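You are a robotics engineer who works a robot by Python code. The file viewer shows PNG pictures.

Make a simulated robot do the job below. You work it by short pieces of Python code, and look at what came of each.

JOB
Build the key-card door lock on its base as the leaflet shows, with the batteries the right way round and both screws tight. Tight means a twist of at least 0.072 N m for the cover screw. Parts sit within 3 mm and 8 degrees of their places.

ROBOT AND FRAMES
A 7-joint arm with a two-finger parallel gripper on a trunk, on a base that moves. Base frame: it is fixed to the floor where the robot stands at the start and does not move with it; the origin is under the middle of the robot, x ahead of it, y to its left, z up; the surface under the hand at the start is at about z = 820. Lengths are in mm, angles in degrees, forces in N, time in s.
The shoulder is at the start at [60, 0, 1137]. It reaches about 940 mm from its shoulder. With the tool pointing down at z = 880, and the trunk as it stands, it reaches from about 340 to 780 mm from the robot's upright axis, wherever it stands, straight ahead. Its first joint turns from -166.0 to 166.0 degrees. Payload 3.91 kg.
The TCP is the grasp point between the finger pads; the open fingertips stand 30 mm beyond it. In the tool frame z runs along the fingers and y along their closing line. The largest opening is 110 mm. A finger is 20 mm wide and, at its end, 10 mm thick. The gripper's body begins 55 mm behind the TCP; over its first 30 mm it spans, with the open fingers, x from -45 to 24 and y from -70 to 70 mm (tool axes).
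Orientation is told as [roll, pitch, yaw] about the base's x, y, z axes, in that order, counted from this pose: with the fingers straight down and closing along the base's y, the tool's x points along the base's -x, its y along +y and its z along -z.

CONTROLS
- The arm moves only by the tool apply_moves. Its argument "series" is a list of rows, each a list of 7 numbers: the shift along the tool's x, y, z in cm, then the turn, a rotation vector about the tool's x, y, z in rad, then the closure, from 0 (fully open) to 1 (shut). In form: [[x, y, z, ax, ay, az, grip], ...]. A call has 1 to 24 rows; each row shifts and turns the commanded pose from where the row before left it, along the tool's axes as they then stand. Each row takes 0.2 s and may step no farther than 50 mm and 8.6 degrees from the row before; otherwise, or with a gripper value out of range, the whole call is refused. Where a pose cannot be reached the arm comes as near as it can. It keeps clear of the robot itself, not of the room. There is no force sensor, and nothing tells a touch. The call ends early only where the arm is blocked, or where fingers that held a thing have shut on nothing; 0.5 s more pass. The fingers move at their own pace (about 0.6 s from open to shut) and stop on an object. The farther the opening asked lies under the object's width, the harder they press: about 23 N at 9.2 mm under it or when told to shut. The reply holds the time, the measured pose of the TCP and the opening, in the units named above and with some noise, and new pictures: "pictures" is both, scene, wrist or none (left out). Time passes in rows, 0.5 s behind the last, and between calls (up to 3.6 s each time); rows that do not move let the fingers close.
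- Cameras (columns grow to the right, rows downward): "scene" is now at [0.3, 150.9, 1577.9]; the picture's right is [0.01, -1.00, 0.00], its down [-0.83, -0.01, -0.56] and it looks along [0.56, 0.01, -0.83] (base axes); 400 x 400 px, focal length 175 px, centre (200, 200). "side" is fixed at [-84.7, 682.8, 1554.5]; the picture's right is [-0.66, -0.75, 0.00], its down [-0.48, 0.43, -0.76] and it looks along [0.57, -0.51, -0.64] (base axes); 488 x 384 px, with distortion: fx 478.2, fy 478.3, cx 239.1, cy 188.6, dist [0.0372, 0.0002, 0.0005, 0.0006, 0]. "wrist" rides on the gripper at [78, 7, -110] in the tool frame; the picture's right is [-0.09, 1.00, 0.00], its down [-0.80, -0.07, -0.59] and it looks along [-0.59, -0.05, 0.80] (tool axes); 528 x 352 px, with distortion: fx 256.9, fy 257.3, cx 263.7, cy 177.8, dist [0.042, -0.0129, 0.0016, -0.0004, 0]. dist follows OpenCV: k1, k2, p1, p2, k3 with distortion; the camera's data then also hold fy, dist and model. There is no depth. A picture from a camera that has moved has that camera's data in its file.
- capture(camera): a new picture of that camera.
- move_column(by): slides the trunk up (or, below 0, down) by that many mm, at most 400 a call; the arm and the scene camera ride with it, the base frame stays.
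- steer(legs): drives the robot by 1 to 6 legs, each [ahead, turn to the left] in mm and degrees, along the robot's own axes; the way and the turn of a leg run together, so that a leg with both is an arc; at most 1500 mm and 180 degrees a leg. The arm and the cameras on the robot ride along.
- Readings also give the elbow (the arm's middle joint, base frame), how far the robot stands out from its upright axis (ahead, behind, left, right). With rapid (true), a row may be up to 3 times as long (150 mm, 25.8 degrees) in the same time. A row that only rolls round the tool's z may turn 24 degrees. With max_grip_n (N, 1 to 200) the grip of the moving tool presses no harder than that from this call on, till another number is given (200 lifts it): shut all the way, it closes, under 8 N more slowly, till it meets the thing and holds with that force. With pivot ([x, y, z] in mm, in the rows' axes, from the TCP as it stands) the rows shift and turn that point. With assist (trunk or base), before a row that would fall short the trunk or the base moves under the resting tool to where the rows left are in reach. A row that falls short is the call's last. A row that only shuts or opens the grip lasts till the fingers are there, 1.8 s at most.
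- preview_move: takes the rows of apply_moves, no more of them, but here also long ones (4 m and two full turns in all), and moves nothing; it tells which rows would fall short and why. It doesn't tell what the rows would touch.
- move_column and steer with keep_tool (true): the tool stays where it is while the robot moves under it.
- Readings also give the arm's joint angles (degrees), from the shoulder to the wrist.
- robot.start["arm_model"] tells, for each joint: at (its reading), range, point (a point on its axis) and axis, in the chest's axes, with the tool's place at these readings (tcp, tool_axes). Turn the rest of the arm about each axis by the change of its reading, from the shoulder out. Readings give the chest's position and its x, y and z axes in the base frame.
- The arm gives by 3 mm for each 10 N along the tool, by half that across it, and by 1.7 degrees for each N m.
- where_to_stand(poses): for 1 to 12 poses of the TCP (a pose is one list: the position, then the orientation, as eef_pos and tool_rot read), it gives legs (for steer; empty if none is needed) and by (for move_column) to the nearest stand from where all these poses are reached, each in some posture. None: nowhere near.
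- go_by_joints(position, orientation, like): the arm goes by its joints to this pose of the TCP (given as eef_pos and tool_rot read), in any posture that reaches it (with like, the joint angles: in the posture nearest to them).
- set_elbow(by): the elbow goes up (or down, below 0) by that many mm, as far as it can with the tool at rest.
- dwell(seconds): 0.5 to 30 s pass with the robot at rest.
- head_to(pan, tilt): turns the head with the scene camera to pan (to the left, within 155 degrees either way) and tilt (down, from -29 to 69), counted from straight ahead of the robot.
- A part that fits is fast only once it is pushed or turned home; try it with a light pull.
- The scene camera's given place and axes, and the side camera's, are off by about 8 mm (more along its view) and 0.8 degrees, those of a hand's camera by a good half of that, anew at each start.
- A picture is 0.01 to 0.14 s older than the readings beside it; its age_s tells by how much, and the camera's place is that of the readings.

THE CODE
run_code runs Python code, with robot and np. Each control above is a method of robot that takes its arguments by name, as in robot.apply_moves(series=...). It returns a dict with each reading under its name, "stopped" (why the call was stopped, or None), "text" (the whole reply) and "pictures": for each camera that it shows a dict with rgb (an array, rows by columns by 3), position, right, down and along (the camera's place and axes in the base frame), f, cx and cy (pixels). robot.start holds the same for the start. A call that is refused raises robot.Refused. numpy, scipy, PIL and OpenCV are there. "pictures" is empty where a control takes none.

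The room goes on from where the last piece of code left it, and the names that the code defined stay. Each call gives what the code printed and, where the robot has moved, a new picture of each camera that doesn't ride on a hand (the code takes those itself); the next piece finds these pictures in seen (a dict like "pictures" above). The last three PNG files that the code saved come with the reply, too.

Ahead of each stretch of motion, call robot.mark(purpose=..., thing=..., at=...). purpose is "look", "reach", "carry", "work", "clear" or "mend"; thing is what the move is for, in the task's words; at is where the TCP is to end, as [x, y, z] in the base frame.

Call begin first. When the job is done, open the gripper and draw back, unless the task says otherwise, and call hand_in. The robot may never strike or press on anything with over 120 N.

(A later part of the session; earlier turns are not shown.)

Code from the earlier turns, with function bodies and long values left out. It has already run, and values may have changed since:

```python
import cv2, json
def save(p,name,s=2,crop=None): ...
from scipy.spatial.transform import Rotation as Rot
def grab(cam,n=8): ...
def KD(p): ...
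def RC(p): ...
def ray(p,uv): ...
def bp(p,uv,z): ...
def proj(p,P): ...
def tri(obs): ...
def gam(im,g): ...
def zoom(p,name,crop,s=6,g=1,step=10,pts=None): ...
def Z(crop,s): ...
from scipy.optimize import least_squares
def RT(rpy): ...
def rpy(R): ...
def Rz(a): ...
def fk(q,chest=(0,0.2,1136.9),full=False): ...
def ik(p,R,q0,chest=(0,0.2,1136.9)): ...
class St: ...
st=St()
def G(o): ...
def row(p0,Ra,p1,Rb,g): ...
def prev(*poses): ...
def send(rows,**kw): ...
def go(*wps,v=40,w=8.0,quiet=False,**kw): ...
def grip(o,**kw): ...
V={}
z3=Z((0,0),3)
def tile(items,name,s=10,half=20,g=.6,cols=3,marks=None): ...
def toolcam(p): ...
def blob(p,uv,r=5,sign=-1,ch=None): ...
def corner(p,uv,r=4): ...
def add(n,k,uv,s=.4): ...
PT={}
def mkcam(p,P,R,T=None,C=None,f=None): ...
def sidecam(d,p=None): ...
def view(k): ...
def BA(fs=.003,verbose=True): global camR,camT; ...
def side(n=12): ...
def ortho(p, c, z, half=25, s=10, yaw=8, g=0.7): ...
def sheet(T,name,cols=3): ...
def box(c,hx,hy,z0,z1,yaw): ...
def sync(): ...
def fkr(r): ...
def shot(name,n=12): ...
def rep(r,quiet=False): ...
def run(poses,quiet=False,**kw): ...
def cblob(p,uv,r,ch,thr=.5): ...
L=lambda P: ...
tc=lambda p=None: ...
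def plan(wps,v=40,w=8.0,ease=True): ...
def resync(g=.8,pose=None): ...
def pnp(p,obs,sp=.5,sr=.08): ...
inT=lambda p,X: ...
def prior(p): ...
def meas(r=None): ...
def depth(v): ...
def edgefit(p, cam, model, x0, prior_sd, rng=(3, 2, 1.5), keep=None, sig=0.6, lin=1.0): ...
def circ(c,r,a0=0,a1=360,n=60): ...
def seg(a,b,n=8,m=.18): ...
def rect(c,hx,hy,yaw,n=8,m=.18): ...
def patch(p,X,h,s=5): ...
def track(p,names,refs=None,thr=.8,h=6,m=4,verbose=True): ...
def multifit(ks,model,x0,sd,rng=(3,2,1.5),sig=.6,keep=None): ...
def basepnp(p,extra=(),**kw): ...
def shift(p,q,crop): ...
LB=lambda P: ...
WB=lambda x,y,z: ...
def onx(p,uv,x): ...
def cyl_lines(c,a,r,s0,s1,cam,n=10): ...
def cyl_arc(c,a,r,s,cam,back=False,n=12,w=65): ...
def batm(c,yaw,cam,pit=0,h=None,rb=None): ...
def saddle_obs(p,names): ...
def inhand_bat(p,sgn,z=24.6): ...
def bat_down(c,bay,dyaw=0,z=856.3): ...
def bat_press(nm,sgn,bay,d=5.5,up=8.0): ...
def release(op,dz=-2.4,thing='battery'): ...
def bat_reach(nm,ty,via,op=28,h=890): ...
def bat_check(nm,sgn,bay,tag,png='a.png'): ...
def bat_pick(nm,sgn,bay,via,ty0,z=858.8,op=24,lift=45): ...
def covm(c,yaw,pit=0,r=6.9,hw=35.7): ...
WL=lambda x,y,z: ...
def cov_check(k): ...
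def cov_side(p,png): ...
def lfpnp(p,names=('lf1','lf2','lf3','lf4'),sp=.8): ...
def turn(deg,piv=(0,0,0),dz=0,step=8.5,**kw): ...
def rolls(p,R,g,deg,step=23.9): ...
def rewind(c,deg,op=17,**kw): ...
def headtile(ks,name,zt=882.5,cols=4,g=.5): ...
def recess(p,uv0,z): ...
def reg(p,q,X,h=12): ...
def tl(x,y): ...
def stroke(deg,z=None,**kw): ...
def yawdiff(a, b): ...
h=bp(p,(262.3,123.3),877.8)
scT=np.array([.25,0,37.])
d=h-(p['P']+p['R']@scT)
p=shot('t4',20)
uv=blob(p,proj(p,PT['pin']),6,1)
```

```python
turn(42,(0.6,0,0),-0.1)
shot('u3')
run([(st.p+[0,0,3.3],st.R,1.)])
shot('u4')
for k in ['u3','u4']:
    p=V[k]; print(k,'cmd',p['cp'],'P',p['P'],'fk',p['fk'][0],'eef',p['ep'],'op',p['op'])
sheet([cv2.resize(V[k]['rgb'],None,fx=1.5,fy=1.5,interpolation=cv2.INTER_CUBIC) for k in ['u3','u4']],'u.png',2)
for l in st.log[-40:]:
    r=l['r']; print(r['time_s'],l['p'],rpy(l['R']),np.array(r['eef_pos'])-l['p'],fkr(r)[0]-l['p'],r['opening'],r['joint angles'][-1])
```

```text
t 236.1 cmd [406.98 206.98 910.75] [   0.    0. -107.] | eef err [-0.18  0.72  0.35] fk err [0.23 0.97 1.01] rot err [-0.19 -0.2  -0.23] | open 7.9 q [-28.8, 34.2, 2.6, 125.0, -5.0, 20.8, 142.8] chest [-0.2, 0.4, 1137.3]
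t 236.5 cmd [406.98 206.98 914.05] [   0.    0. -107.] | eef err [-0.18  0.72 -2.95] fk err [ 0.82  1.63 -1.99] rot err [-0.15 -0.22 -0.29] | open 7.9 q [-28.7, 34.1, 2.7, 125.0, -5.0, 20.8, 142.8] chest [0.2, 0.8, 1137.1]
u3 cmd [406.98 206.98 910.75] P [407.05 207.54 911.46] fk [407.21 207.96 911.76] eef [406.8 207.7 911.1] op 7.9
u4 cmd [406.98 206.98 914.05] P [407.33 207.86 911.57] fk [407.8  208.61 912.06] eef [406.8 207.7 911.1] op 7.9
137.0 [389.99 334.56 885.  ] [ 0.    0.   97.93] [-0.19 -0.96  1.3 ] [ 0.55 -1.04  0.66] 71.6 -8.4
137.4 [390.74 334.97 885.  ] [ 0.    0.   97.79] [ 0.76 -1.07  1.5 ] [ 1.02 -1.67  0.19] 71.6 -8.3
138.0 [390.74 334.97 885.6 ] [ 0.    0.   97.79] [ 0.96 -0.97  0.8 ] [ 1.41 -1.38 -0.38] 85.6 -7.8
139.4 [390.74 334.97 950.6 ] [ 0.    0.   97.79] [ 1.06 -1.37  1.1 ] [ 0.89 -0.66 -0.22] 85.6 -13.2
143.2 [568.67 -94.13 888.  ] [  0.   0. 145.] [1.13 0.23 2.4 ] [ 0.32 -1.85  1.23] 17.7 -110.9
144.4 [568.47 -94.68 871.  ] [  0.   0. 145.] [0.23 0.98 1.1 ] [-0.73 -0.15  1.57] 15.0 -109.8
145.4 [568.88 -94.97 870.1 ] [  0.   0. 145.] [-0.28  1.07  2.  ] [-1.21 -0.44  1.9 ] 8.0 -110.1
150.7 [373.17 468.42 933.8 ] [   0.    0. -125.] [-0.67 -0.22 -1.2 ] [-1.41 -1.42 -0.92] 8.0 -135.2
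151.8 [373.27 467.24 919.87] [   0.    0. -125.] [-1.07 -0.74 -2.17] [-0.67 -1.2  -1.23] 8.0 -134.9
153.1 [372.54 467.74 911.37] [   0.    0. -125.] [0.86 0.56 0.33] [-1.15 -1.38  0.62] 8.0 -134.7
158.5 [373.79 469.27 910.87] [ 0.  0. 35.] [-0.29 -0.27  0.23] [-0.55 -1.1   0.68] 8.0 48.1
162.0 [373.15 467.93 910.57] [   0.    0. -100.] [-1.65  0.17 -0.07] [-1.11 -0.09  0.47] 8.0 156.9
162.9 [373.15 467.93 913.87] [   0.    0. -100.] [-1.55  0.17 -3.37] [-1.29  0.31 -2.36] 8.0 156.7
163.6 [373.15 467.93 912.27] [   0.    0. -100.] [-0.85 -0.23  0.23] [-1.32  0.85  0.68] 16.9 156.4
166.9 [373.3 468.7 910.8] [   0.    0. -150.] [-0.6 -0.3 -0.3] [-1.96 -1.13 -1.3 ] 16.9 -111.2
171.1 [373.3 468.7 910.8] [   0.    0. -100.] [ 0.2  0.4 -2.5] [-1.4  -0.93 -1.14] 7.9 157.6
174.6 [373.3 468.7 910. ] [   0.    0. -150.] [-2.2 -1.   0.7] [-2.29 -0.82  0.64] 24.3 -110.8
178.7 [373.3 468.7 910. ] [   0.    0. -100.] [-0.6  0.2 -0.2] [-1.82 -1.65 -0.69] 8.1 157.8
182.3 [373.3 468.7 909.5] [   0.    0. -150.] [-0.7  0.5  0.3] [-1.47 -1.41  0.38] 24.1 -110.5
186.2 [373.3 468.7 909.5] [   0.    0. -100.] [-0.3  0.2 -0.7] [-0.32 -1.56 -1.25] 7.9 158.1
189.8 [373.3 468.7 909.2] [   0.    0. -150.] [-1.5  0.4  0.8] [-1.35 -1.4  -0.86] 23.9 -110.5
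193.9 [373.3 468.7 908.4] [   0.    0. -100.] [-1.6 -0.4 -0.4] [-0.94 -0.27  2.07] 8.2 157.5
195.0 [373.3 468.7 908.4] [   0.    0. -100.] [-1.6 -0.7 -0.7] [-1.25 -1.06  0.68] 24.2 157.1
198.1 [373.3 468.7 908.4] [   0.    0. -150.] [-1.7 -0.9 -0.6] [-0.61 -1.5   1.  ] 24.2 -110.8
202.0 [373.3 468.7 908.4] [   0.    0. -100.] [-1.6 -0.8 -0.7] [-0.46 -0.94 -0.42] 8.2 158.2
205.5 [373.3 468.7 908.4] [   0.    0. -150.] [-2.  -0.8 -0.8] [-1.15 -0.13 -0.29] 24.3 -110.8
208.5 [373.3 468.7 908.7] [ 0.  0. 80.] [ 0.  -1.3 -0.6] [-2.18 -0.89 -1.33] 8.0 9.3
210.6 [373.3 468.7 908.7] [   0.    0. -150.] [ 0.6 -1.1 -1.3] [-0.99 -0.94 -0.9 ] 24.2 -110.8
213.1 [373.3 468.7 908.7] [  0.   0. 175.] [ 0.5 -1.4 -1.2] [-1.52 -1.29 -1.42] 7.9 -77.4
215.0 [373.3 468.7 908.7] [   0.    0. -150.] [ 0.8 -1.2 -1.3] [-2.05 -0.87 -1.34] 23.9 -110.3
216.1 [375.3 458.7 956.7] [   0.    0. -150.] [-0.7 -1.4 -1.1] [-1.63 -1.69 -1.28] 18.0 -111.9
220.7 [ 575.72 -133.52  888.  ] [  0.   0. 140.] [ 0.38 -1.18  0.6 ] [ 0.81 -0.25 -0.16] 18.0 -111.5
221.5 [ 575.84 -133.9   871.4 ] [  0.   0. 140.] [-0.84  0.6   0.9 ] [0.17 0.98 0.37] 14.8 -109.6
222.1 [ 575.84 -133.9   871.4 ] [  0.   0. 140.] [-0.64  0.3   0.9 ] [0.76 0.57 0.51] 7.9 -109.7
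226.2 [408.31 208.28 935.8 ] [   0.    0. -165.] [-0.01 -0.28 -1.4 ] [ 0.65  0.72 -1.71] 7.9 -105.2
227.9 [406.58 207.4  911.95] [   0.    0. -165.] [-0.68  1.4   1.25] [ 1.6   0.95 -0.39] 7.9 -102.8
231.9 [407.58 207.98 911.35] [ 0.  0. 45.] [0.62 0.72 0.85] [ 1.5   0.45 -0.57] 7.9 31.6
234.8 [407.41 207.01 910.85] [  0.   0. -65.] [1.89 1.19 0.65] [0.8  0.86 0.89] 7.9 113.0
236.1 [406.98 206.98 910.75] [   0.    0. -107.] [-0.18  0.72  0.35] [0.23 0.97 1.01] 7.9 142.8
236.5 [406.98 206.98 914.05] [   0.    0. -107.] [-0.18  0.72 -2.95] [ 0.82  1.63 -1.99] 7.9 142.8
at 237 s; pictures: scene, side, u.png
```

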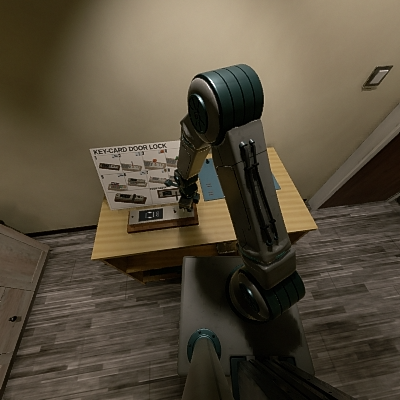

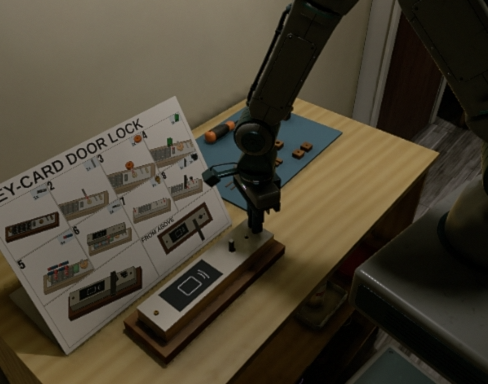

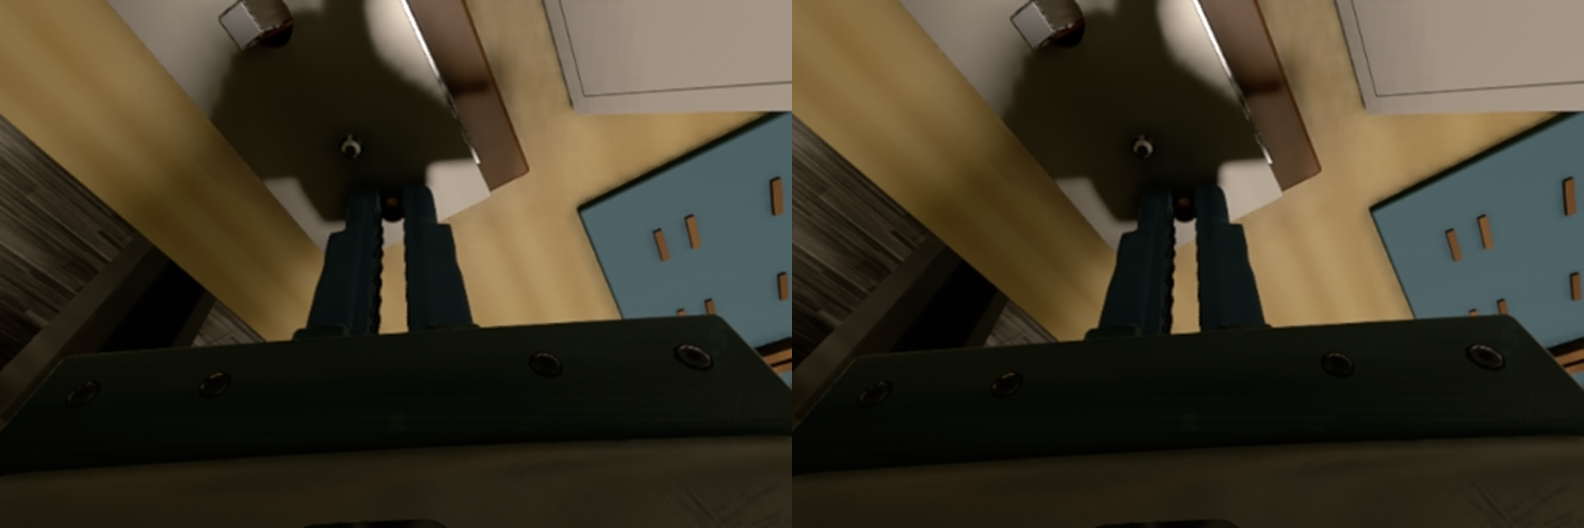

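```python
q=st.p.copy()
run([([q[0],q[1],908.5]+np.zeros(3),st.R,1.),([q[0],q[1],904.5]+np.zeros(3),st.R,1.)])
shot('u5')
for k in ['u3','u4','u5']:
    p=V[k]; print(k,'cmd',p['cp'],'P',p['P'],'fk',p['fk'][0],'eef',p['ep'],'op',p['op'])
for crop in [(140,2,200,40),(218,82,250,112),(370,110,470,180)]:
    print(crop,shift(V['u3'],V['u4'],crop),shift(V['u3'],V['u5'],crop))
X=PT['pin']; print('px per mm of z',proj(V['u3'],X+[0,0,1])-proj(V['u3'],X), proj(V['u3'],WB(0,0,903.5))-proj(V['u3'],WB(0,0,902.5)))
```

```text
t 237.3 cmd [406.98 206.98 904.5 ] [   0.    0. -107.] | eef err [ 2.42 -0.48  4.2 ] fk err [0.93 0.62 4.88] rot err [-0.22 -0.41 -0.32] | open 8.0 q [-28.9, 34.6, 2.4, 124.9, -4.9, 20.4, 142.8] chest [-0.6, 0.2, 1137.2]
u3 cmd [406.98 206.98 910.75] P [407.05 207.54 911.46] fk [407.21 207.96 911.76] eef [406.8 207.7 911.1] op 7.9
u4 cmd [406.98 206.98 914.05] P [407.33 207.86 911.57] fk [407.8  208.61 912.06] eef [406.8 207.7 911.1] op 7.9
u5 cmd [406.98 206.98 904.5 ] P [408.61 207.19 909.1 ] fk [407.91 207.61 909.38] eef [409.4 206.5 908.7] op 8.0
(140, 2, 200, 40) [0.01 0.07] [-2.24 -0.58]
(218, 82, 250, 112) [-0.05 -0.07] [-0.54  0.27]
(370, 110, 470, 180) [0.22 0.04] [1.35 0.69]
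px per mm of z [-0.16  0.69] [-0.86  0.26]
at 237 s; pictures: scene, side
```

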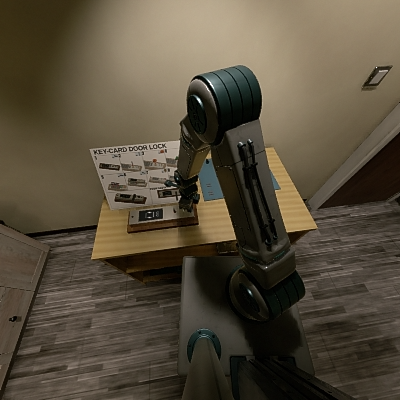

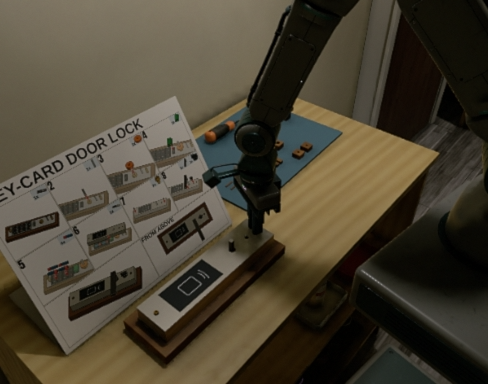

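```python
shot('u6',24)
headtile(['u2','u3','u4','u5','u6'],'h.png',g=.6,cols=5)
T=[]
for k in ['u3','u4','u6']:
    im=gam(V[k]['rgb'],.5)[105:175,225:300]; T.append(cv2.resize(im,None,fx=8,fy=8,interpolation=cv2.INTER_CUBIC))
sheet(T,'u.png',3)
for crop in [(140,2,200,40),(218,82,250,112),(370,110,470,180),(300,90,360,125),(370,40,440,90)]:
    print(crop,shift(V['u3'],V['u6'],crop),shift(V['u5'],V['u6'],crop))
print(proj(tc(),np.array([[0,0,26],[0,0,24],[1,0,26.]])))
print(st.last['text'])
```

```text
(140, 2, 200, 40) [-2.23 -0.57] [-0.01  0.  ]
(218, 82, 250, 112) [-0.55  0.28] [-0.01  0.01]
(370, 110, 470, 180) [1.37 0.69] [ 0.01 -0.  ]
(300, 90, 360, 125) [1.01 1.93] [0.01 0.  ]
(370, 40, 440, 90) [1.22 0.04] [-0.01  0.01]
[[261.33 143.58]
 [261.32 145.35]
 [261.16 142.02]]
time_s: 237.3
eef_pos: [409.4, 206.5, 908.7]
tool_rot: [0.5, -0.1, -107.3]
opening: 8.0
joint angles: [-28.9, 34.6, 2.4, 124.9, -4.9, 20.4, 142.8]
elbow: [275.4, 121.7, 1428.7]
joints allow a turn about the tool's z of: [90.0, -360.0]
trunk travel left (down, up): [-582.0, 28.0]
robot x, y, heading: [-3.5, -3.3, 0.1]
stands out: [468.0, 250.0, 307.0, 258.0]
chest position: [-0.6, 0.2, 1137.2]
chest axes: [[1.0, 0.0, 0.0005], [0.0, 1.0, -0.0002], [-0.0005, 0.0002, 1.0]]
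head pan, tilt: [0.6, 56.1]
at 237 s; pictures: h.png, u.png
```

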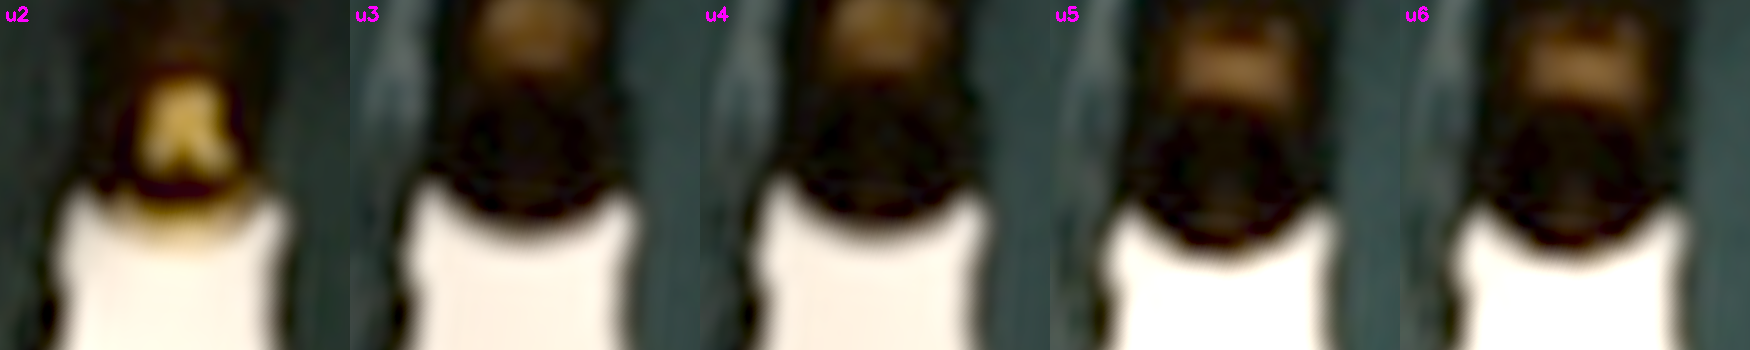

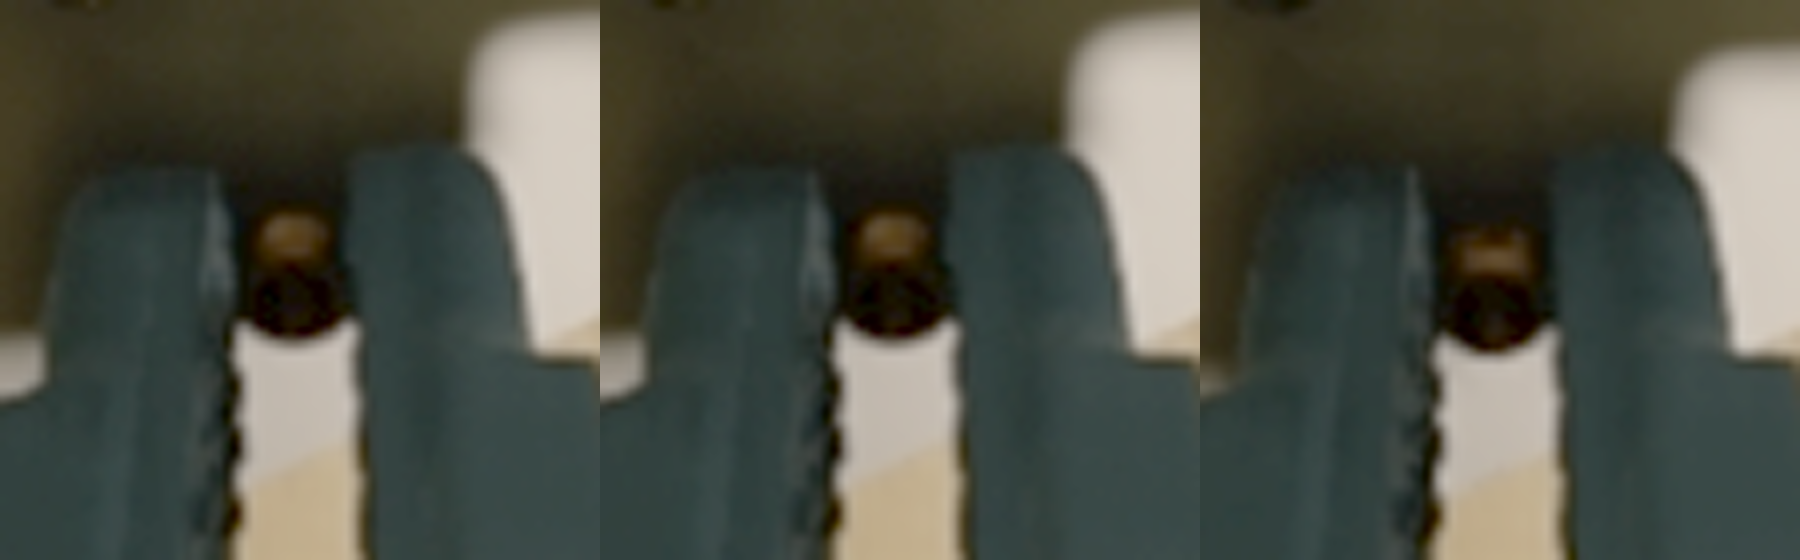

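```python
a=V['u3'];b=V['u6']
feats=[((163,16),14,902.5),((233,97),7,882.7),((349,114),7,840),((386,139),9,826.5),((440,162),12,832),((462,154),12,832),((516,130),9,832),((385,73),9,823),((390,63),8,830),((180,25),12,877.8)]
def relpose(a,b,feats,pr=True):
    X=[];U=[]
    for (u,v),h,z in feats:
        s=shift(a,b,(u-h,max(v-h,0),min(u+h,527),v+h)); X.append(bp(a,(u,v),z)); U.append(np.array([u,v])+s)
    X=np.array(X);U=np.array(U)
    cam=lambda d:mkcam(a,a['P']+d[:3],Rot.from_rotvec(np.radians(d[3:])).as_matrix()@a['R'])
    s=least_squares(lambda d:np.r_[((proj(cam(d),X)-U)/.1).ravel(),d[:3]/5,d[3:]/.5],np.zeros(6),loss='soft_l1',f_scale=1.5)
    if pr: print('d',s.x,'in tool',a['R'].T@s.x[:3]); print(np.c_[U-np.array([f[0] for f in feats]),proj(cam(s.x),X)-U])
    return s.x,cam(s.x)
d,c=relpose(a,b,feats)
H=a['P']+a['R']@np.array([-3.7,0,24.5]); print('head far rim predicted shift',proj(c,H)-proj(a,H),'measured',shift(a,b,(256,143,268,151)))
relpose(a,V['u4'],feats)
A=gam(a['rgb'],.5)[0:200,130:400];B=gam(b['rgb'],.5)[0:200,130:400]
sheet([cv2.resize(x,None,fx=3.5,fy=3.5,interpolation=cv2.INTER_CUBIC) for x in (A,B)],'u.png',2)
```

```text
d [-0.12 -0.46 -2.34 -0.01 -0.04 -0.05] in tool [-0.47  0.01  2.34]
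[[-2.61 -0.78 -0.05 -0.04]
 [-0.6   0.26 -0.07  0.47]
 [ 0.97  0.68 -0.08 -0.06]
 [ 1.22  0.87 -0.05 -0.12]
 [ 1.65  0.86  0.07  0.04]
 [ 1.94  0.81  0.03  0.02]
 [ 2.71  0.6  -0.04 -0.02]
 [ 1.17 -0.04  0.11  0.14]
 [ 1.46  0.06 -0.05 -0.08]
 [-2.13 -0.44  0.3  -0.03]]
head far rim predicted shift [-0.12  1.43] measured [-0.28  1.39]
d [ 0.05 -0.03  0.05  0.06  0.07 -0.03] in tool [-0.01  0.05 -0.05]
[[-0.07  0.01 -0.01  0.  ]
 [-0.06 -0.09  0.02  0.06]
 [ 0.07 -0.01  0.03  0.02]
 [ 0.22  0.2  -0.05 -0.16]
 [ 0.28  0.02 -0.01  0.05]
 [ 0.31  0.03 -0.    0.04]
 [ 0.37  0.09  0.05 -0.04]
 [ 0.14 -0.03 -0.    0.03]
 [ 0.18 -0.01 -0.06  0.  ]
 [-0.02  0.09  0.03 -0.05]]
at 237 s; pictures: u.png
```

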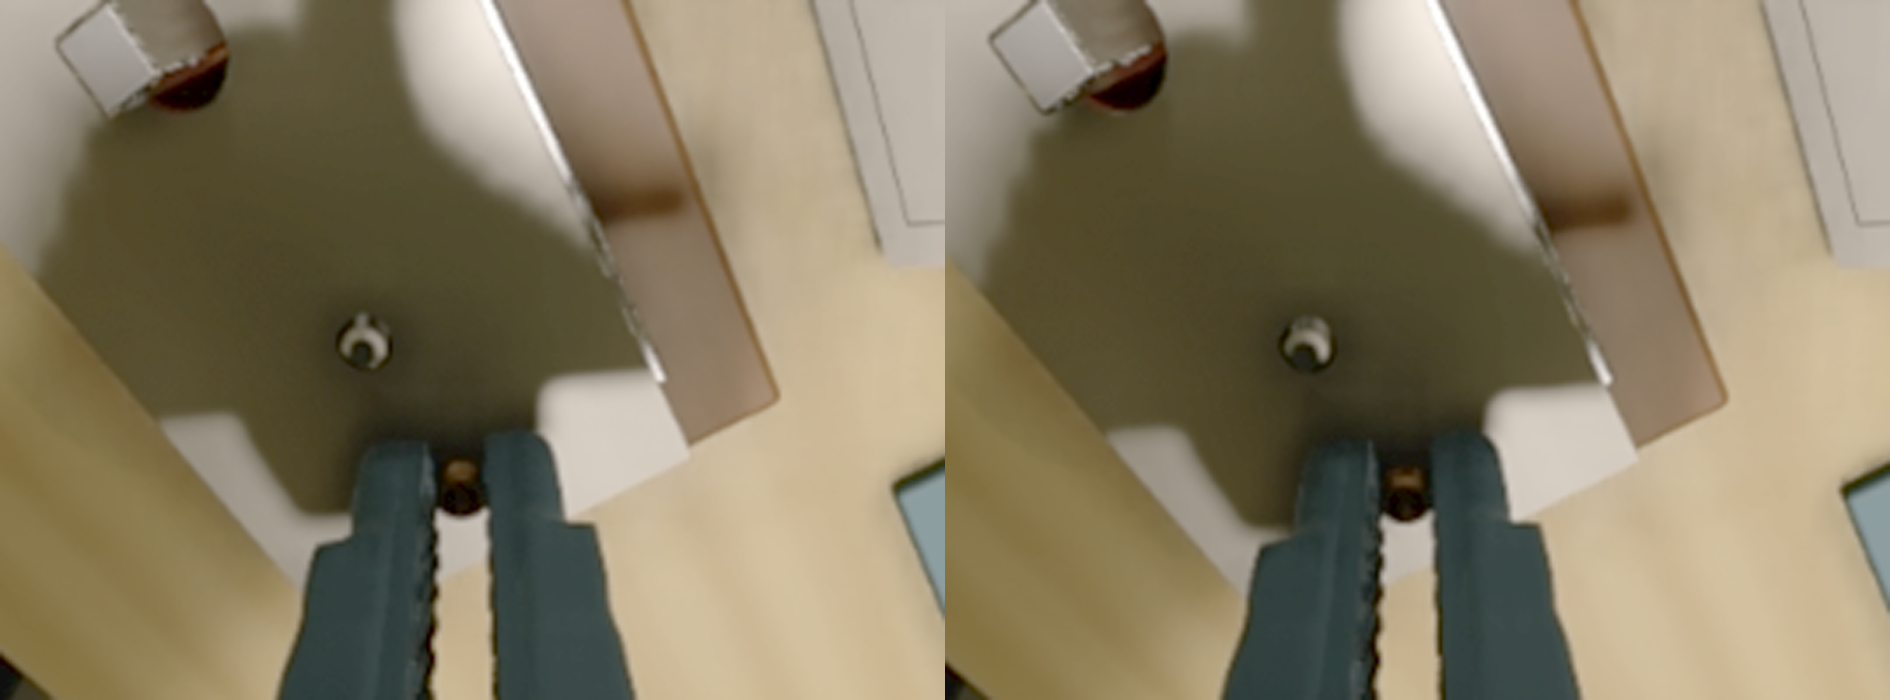

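```python
q=np.array([st.p[0],st.p[1],908.2])
run([(q,st.R,1.),(q,st.R,G(20))])
shot('u7',24)
d1,_=relpose(V['u6'],V['u7'],feats)
print([ (k,round(float(rpy(V[k]['cR'])[2])),V[k]['op'],np.round(V[k]['cp'],1)) for k in V if 'cp' in V[k]][-32:])
save(gam(V['u7']['rgb'],.5),'u.png',4,(130,0,400,200))
```

```text
t 238.1 cmd [406.98 206.98 908.2 ] [   0.    0. -107.] | eef err [ 1.32 -0.48 -1.5 ] fk err [-0.31 -0.81  0.23] rot err [-0.18 -0.23 -0.13] | open 19.9 q [-28.7, 34.6, 2.5, 125.1, -4.8, 20.3, 142.4] chest [-0.8, 0.1, 1137.0]
d [ 0.21 -1.04 -0.45 -0.04  0.23  0.19] in tool [-0.93  0.5   0.45]
[[-2.01 -3.29 -0.14 -0.05]
 [-1.05 -1.61  0.01 -0.03]
 [ 0.06 -0.8  -0.06  0.06]
 [ 0.24 -0.32 -0.12 -0.04]
 [ 0.32  0.03 -0.04 -0.02]
 [ 0.45  0.1   0.01 -0.04]
 [ 0.93  0.25  0.01 -0.09]
 [ 0.32 -1.07  0.14  0.21]
 [ 0.47 -0.99  0.06  0.02]
 [-1.61 -2.79  0.19  0.06]]
[('s5', -125, 8.0, array([372.5, 467.7, 911.4])), ('s6', 35, 8.0, array([373.8, 469.3, 910.9])), ('s7', -100, 8.0, array([373.2, 467.9, 910.6])), ('s8', -100, 8.0, array([373.2, 467.9, 913.9])), ('s9', -150, 16.9, array([373.3, 468.7, 910.8])), ('s10', -100, 7.9, array([373.3, 468.7, 910.8])), ('s11', -150, 24.3, array([373.3, 468.7, 910. ])), ('s12', -100, 8.1, array([373.3, 468.7, 910. ])), ('s13', -150, 24.1, array([373.3, 468.7, 909.5])), ('s14', -100, 7.9, array([373.3, 468.7, 909.5])), ('s15', -150, 23.9, array([373.3, 468.7, 909.2])), ('s16', -100, 8.2, array([373.3, 468.7, 908.4])), ('s17', -100, 24.2, array([373.3, 468.7, 908.4])), ('s18', -150, 24.2, array([373.3, 468.7, 908.4])), ('s19', -100, 8.2, array([373.3, 468.7, 908.4])), ('s20', -150, 24.3, array([373.3, 468.7, 908.4])), ('s21', 80, 8.0, array([373.3, 468.7, 908.7])), ('s22', -150, 24.2, array([373.3, 468.7, 908.7])), ('s23', -150, 23.9, array([373.3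, 468.7, 908.7])), ('s24', -150, 18.0, array([375.3, 458.7, 956.7])), ('t0', 140, 18.0, array([ 575.7, -133.5,  888. ])), ('t1', 140, 14.8, array([ 575.8, -133.9,  871.4])), ('t2', 140, 7.9, array([ 575.8, -133.9,  871.4])), ('t3', -165, 7.9, array([408.3, 208.3, 935.8])), ('t4', -165, 7.9, array([406.6, 207.4, 912. ])), ('u1', 45, 7.9, array([407.6, 208. , 911.4])), ('u2', -65, 7.9, array([407.4, 207. , 910.9])), ('u3', -107, 7.9, array([407. , 207. , 910.8])), ('u4', -107, 7.9, array([407. , 207. , 914.1])), ('u5', -107, 8.0, array([407. , 207. , 904.5])), ('u6', -107, 8.0, array([407. , 207. , 904.5])), ('u7', -107, 19.9, array([407. , 207. , 908.2]))]
at 238 s; pictures: scene, side, u.png
```

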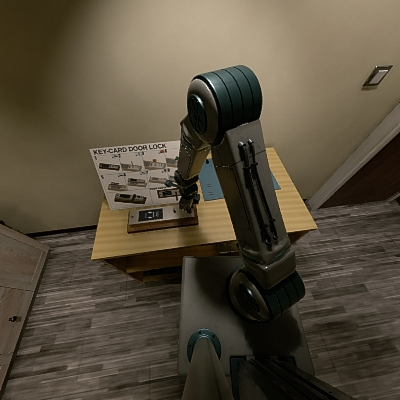

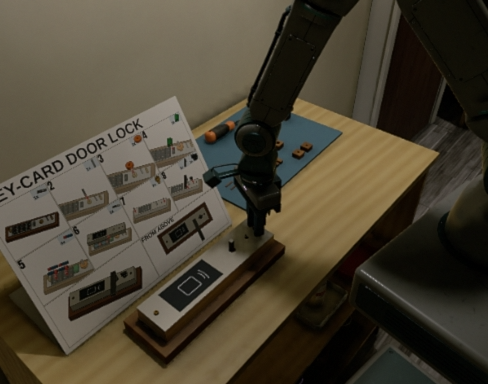

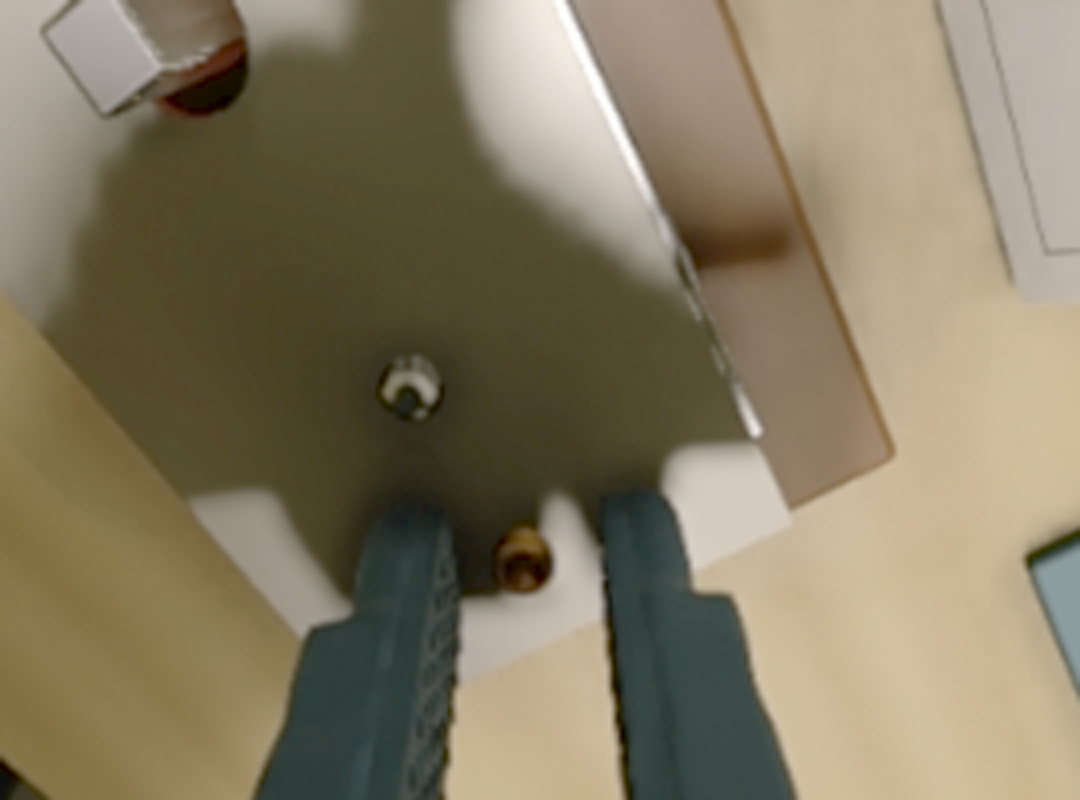

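```python
robot.mark(purpose='work',thing='screw',at=[408.4,208.3,908.2])
CS=[407.3,208.6]
rewind(CS+[910.2],310,op=20); shot('u8')
p=V['u8']
save(gam(p['rgb'],.6),'u.png',4,(130,0,400,200))
headtile(['u7','u8','s9','s11'],'h.png',g=.8,cols=4)
```

```text
t 241.3 cmd [407.3 208.6 910.2] [   0.    0. -157.] | eef err [1.  0.1 0.5] fk err [ 0.82  0.37 -1.06] rot err [-0.05 -0.32  0.26] | open 19.9 q [17.7, 56.9, 61.6, 124.9, -73.8, 50.4, -110.5] chest [0.4, 0.3, 1137.1]
at 241 s; pictures: scene, side, u.png, h.png
```

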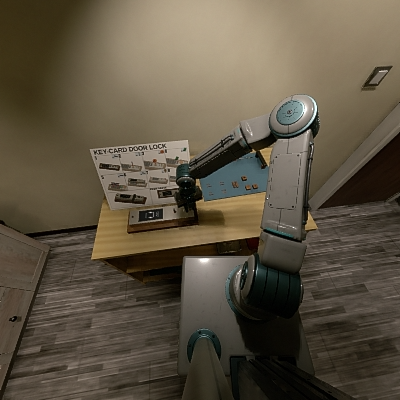

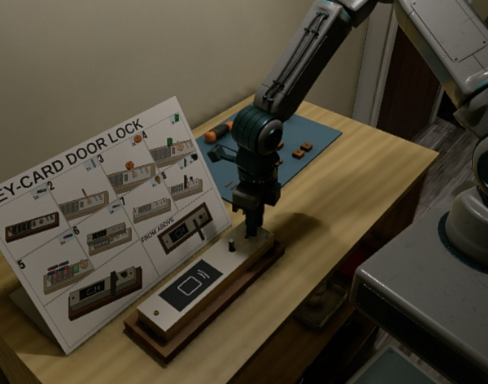

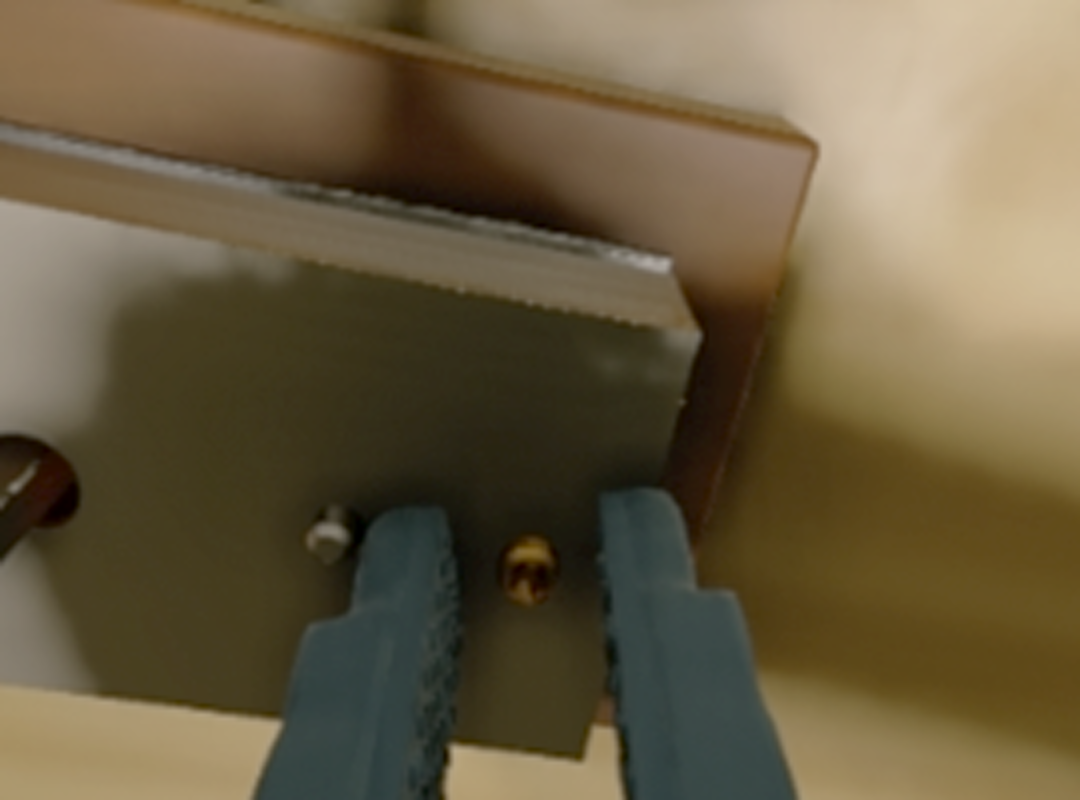

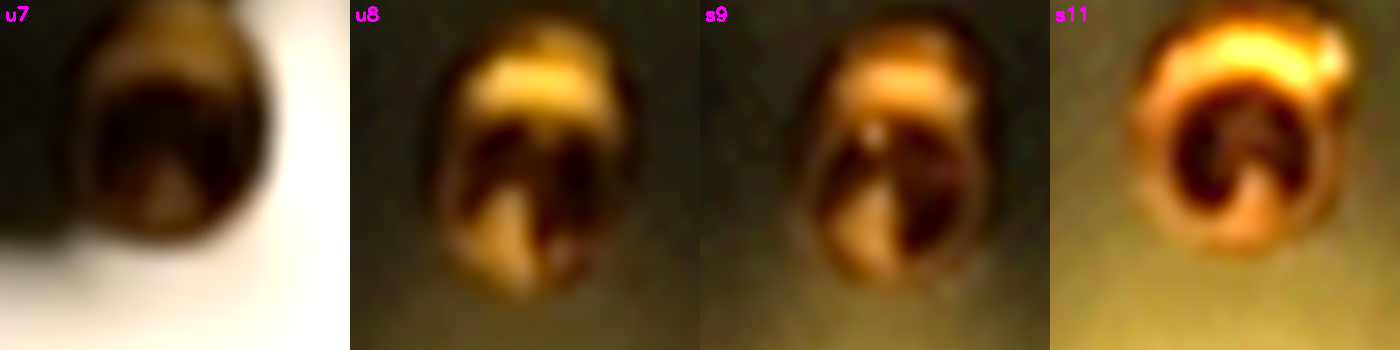

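```python
for i,z in enumerate([909.5,909.0,908.5]):
    stroke(310,max_grip_n=14); shot(f'v{i}c')
    rewind(CS+[z],310,op=20); shot(f'v{i}')
headtile(['u8','v0','v1','v2','s9','s11','s13','s15','u3','v0c','v1c','v2c'],'h.png',g=.8,cols=4)
save(gam(V['v2']['rgb'],.6),'u.png',4,(130,0,400,200))
```

```text
t 245.4 cmd [407.3 208.6 910.2] [   0.    0. -107.] | eef err [-0.5 -0.8  0.3] fk err [ 0.22  0.07 -0.55] rot err [-0.35 -0.07 -0.29] | open 8.0 q [-29.6, 34.6, 1.8, 124.7, -3.8, 20.9, 141.9] chest [-0.1, 0.2, 1137.2]
t 248.9 cmd [407.3 208.6 909.5] [   0.    0. -157.] | eef err [0.6 0.5 0. ] fk err [1.21 0.86 1.04] rot err [-0.07 -0.02  0.31] | open 20.3 q [18.2, 57.5, 62.3, 124.6, -73.7, 51.1, -110.9] chest [-0.4, 0.5, 1137.5]
t 253.1 cmd [407.3 208.6 909.5] [   0.    0. -107.] | eef err [ 0.6 -0.7 -0.7] fk err [ 0.35 -0.29 -0.41] rot err [-0.15 -0.33 -0.07] | open 8.0 q [-28.7, 34.7, 2.8, 125.0, -5.7, 20.2, 143.4] chest [0.2, 0.3, 1138.1]
t 256.6 cmd [407.3 208.6 909. ] [   0.    0. -157.] | eef err [0.  1.1 1.5] fk err [-0.03  0.22  1.37] rot err [-0.12 -0.19  0.28] | open 19.9 q [18.3, 57.7, 62.7, 124.9, -74.2, 51.5, -110.2] chest [0.1, -0.4, 1137.1]
t 260.3 cmd [407.3 208.6 909. ] [   0.    0. -107.] | eef err [0.9 0.7 0.7] fk err [ 1.31 -0.81  0.07] rot err [-0.19 -0.07 -0.1 ] | open 8.0 q [-26.6, 34.8, 5.2, 124.7, -9.0, 20.9, 146.4] chest [0.6, -0.5, 1137.4]
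t 263.9 cmd [407.3 208.6 908.5] [   0.    0. -157.] | eef err [0.7 0.9 1.7] fk err [ 1.11 -0.48  0.9 ] rot err [-0.06 -0.15  0.01] | open 20.3 q [18.7, 58.5, 63.2, 124.8, -74.8, 52.2, -109.8] chest [0.6, -0.7, 1137.3]
at 264 s; pictures: scene, side, h.png, u.png
```

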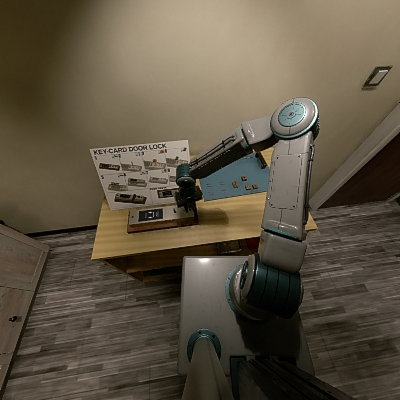

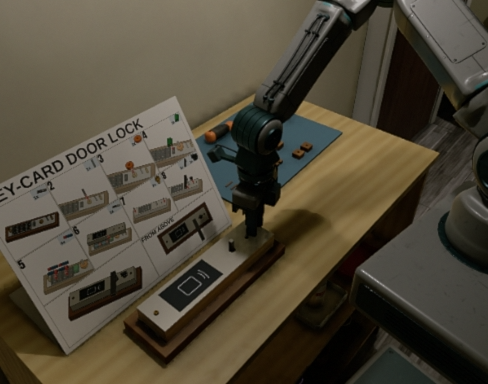

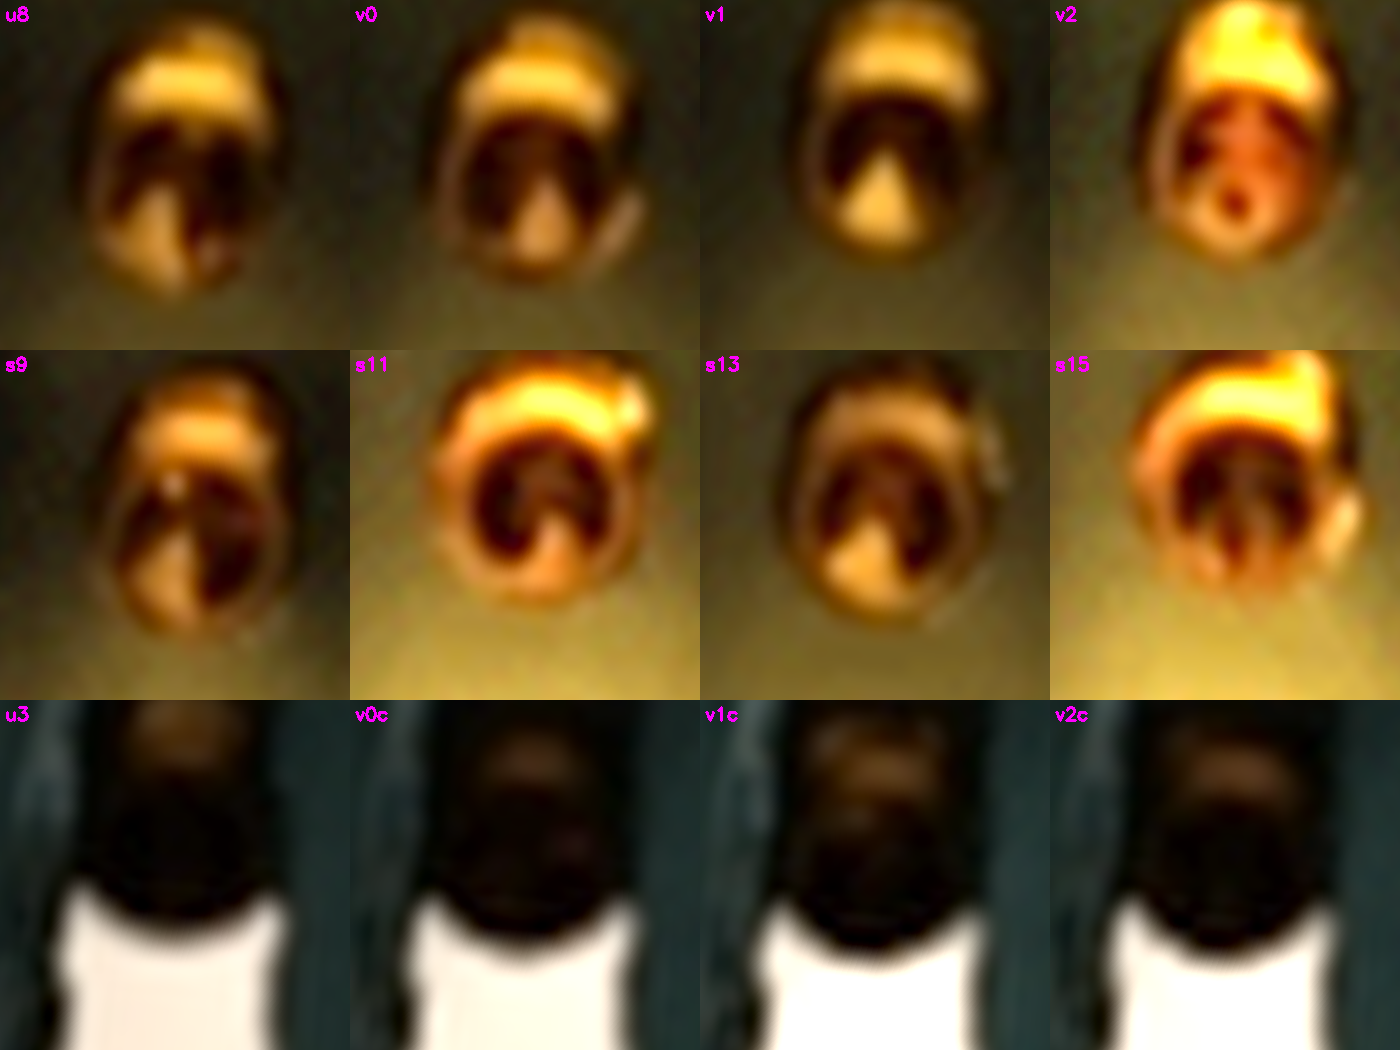

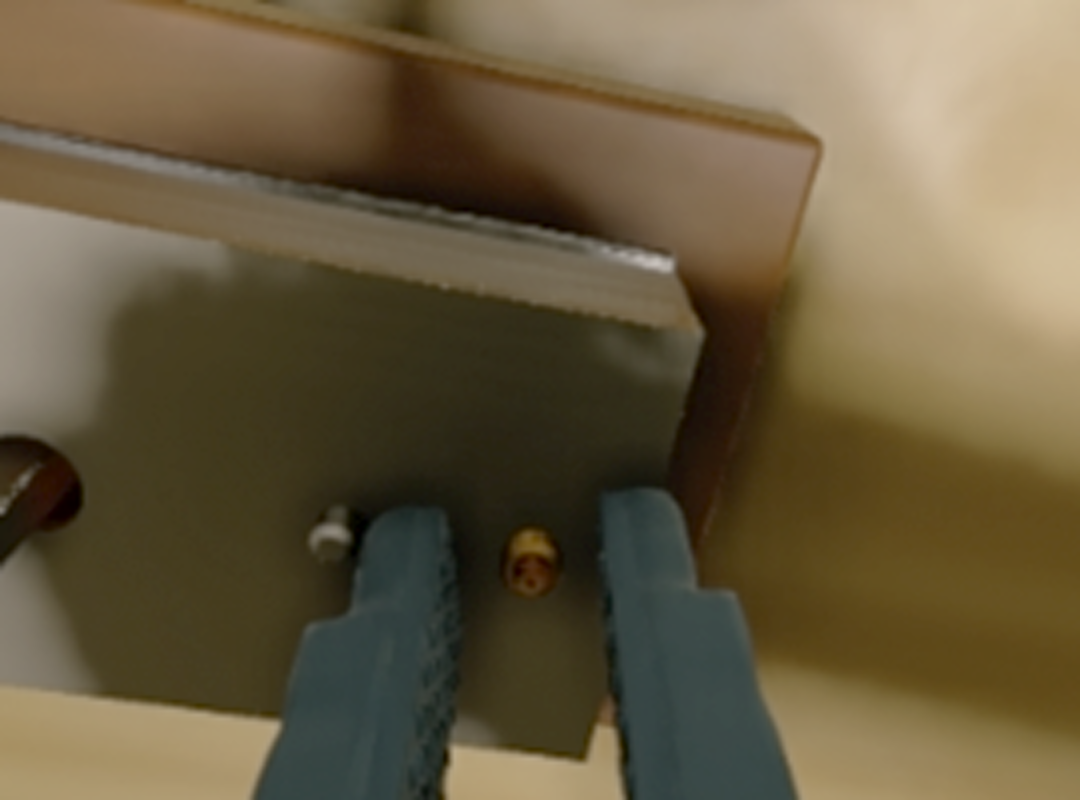

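```python
headtile(['s15','s17','s18','s20','s22','s23','s16','s19'],'h.png',g=.8,cols=4)
pts=np.array([[770,-140,840],[770,45,840.]])
good=[]
for k,p in V.items():
    try:
        uv=proj(p,pts); d=(pts-np.array(p['position']))@np.array(p['along'])
        H,W=p['rgb'].shape[:2]
        ins=[(0<u<W and 0<v<(235-u*.066 if W==528 else H) and dd>0) for (u,v),dd in zip(uv,d)]
        if any(ins): print(k,uv.round().ravel(),d.round(),ins); good.append(k)
    except Exception as e: print(k,e)
```

```text
w0 [270. 216. 357. 210.] [554. 545.] [np.True_, np.True_]
w1 [220. 214. 339. 217.] [399. 405.] [np.True_, np.False_]
w5 [ 53. 176. 179. 179.] [402. 426.] [np.True_, np.True_]
b1 [ 15. 146. 123. 141.] [483. 500.] [np.True_, np.True_]
b2 [ 15. 154. 123. 148.] [483. 499.] [np.True_, np.True_]
b3 [ 15. 158. 123. 151.] [482. 499.] [np.True_, np.True_]
b4 [ 15. 157. 123. 151.] [483. 499.] [np.True_, np.True_]
b5 [ 15. 149. 123. 144.] [484. 501.] [np.True_, np.True_]
b6 [ 15. 157. 123. 151.] [482. 499.] [np.True_, np.True_]
b7 [ 15. 157. 123. 151.] [482. 499.] [np.True_, np.True_]
b8 [ 24. 145. 127. 140.] [500. 517.] [np.True_, np.True_]
g0 [-10000. -10000.     24.    190.] [ 95. 204.] [np.False_, np.True_]
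B1a [  8. 205. 104. 320.] [204. 315.] [np.True_, np.False_]
B4a [-10000. -10000.    218.     78.] [ 48. 158.] [np.False_, np.True_]
B4a2 [-10000. -10000.    207.     88.] [ 39. 149.] [np.False_, np.True_]
B4b [-10000. -10000.    196.    110.] [ 14. 123.] [np.False_, np.True_]
c0 [-10000. -10000.    143.    158.] [ 81. 192.] [np.False_, np.True_]
c1 [-10000. -10000.    124.    188.] [ 53. 164.] [np.False_, np.True_]
at 264 s; pictures: h.png
```

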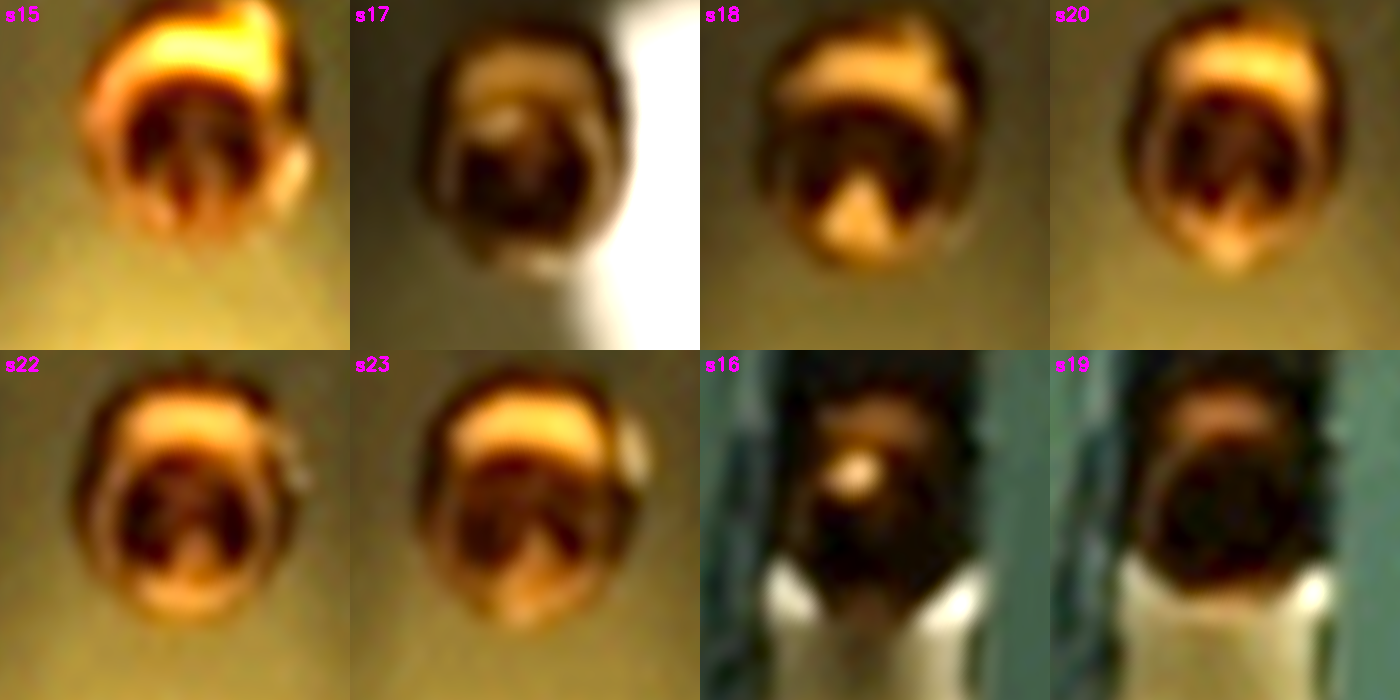

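```python
ks=['w0','w1','w5','g0','B1a','B4a','B4b','c0','w2']
T=[]
for k in ks:
    im=gam(V[k]['rgb'],.7).copy(); cv2.putText(im,k,(5,340),0,.7,(255,0,255),2); T.append(im)
sheet(T,'a.png',3)
S=side(); V['S2']=S; zoom(S,'s.png',(180,80,360,220),6,.6)
C=grab('scene',16); zoom(C,'c.png',(190,135,300,215),10,.7)
```

```text
at 264 s; pictures: a.png, s.png, c.png
```

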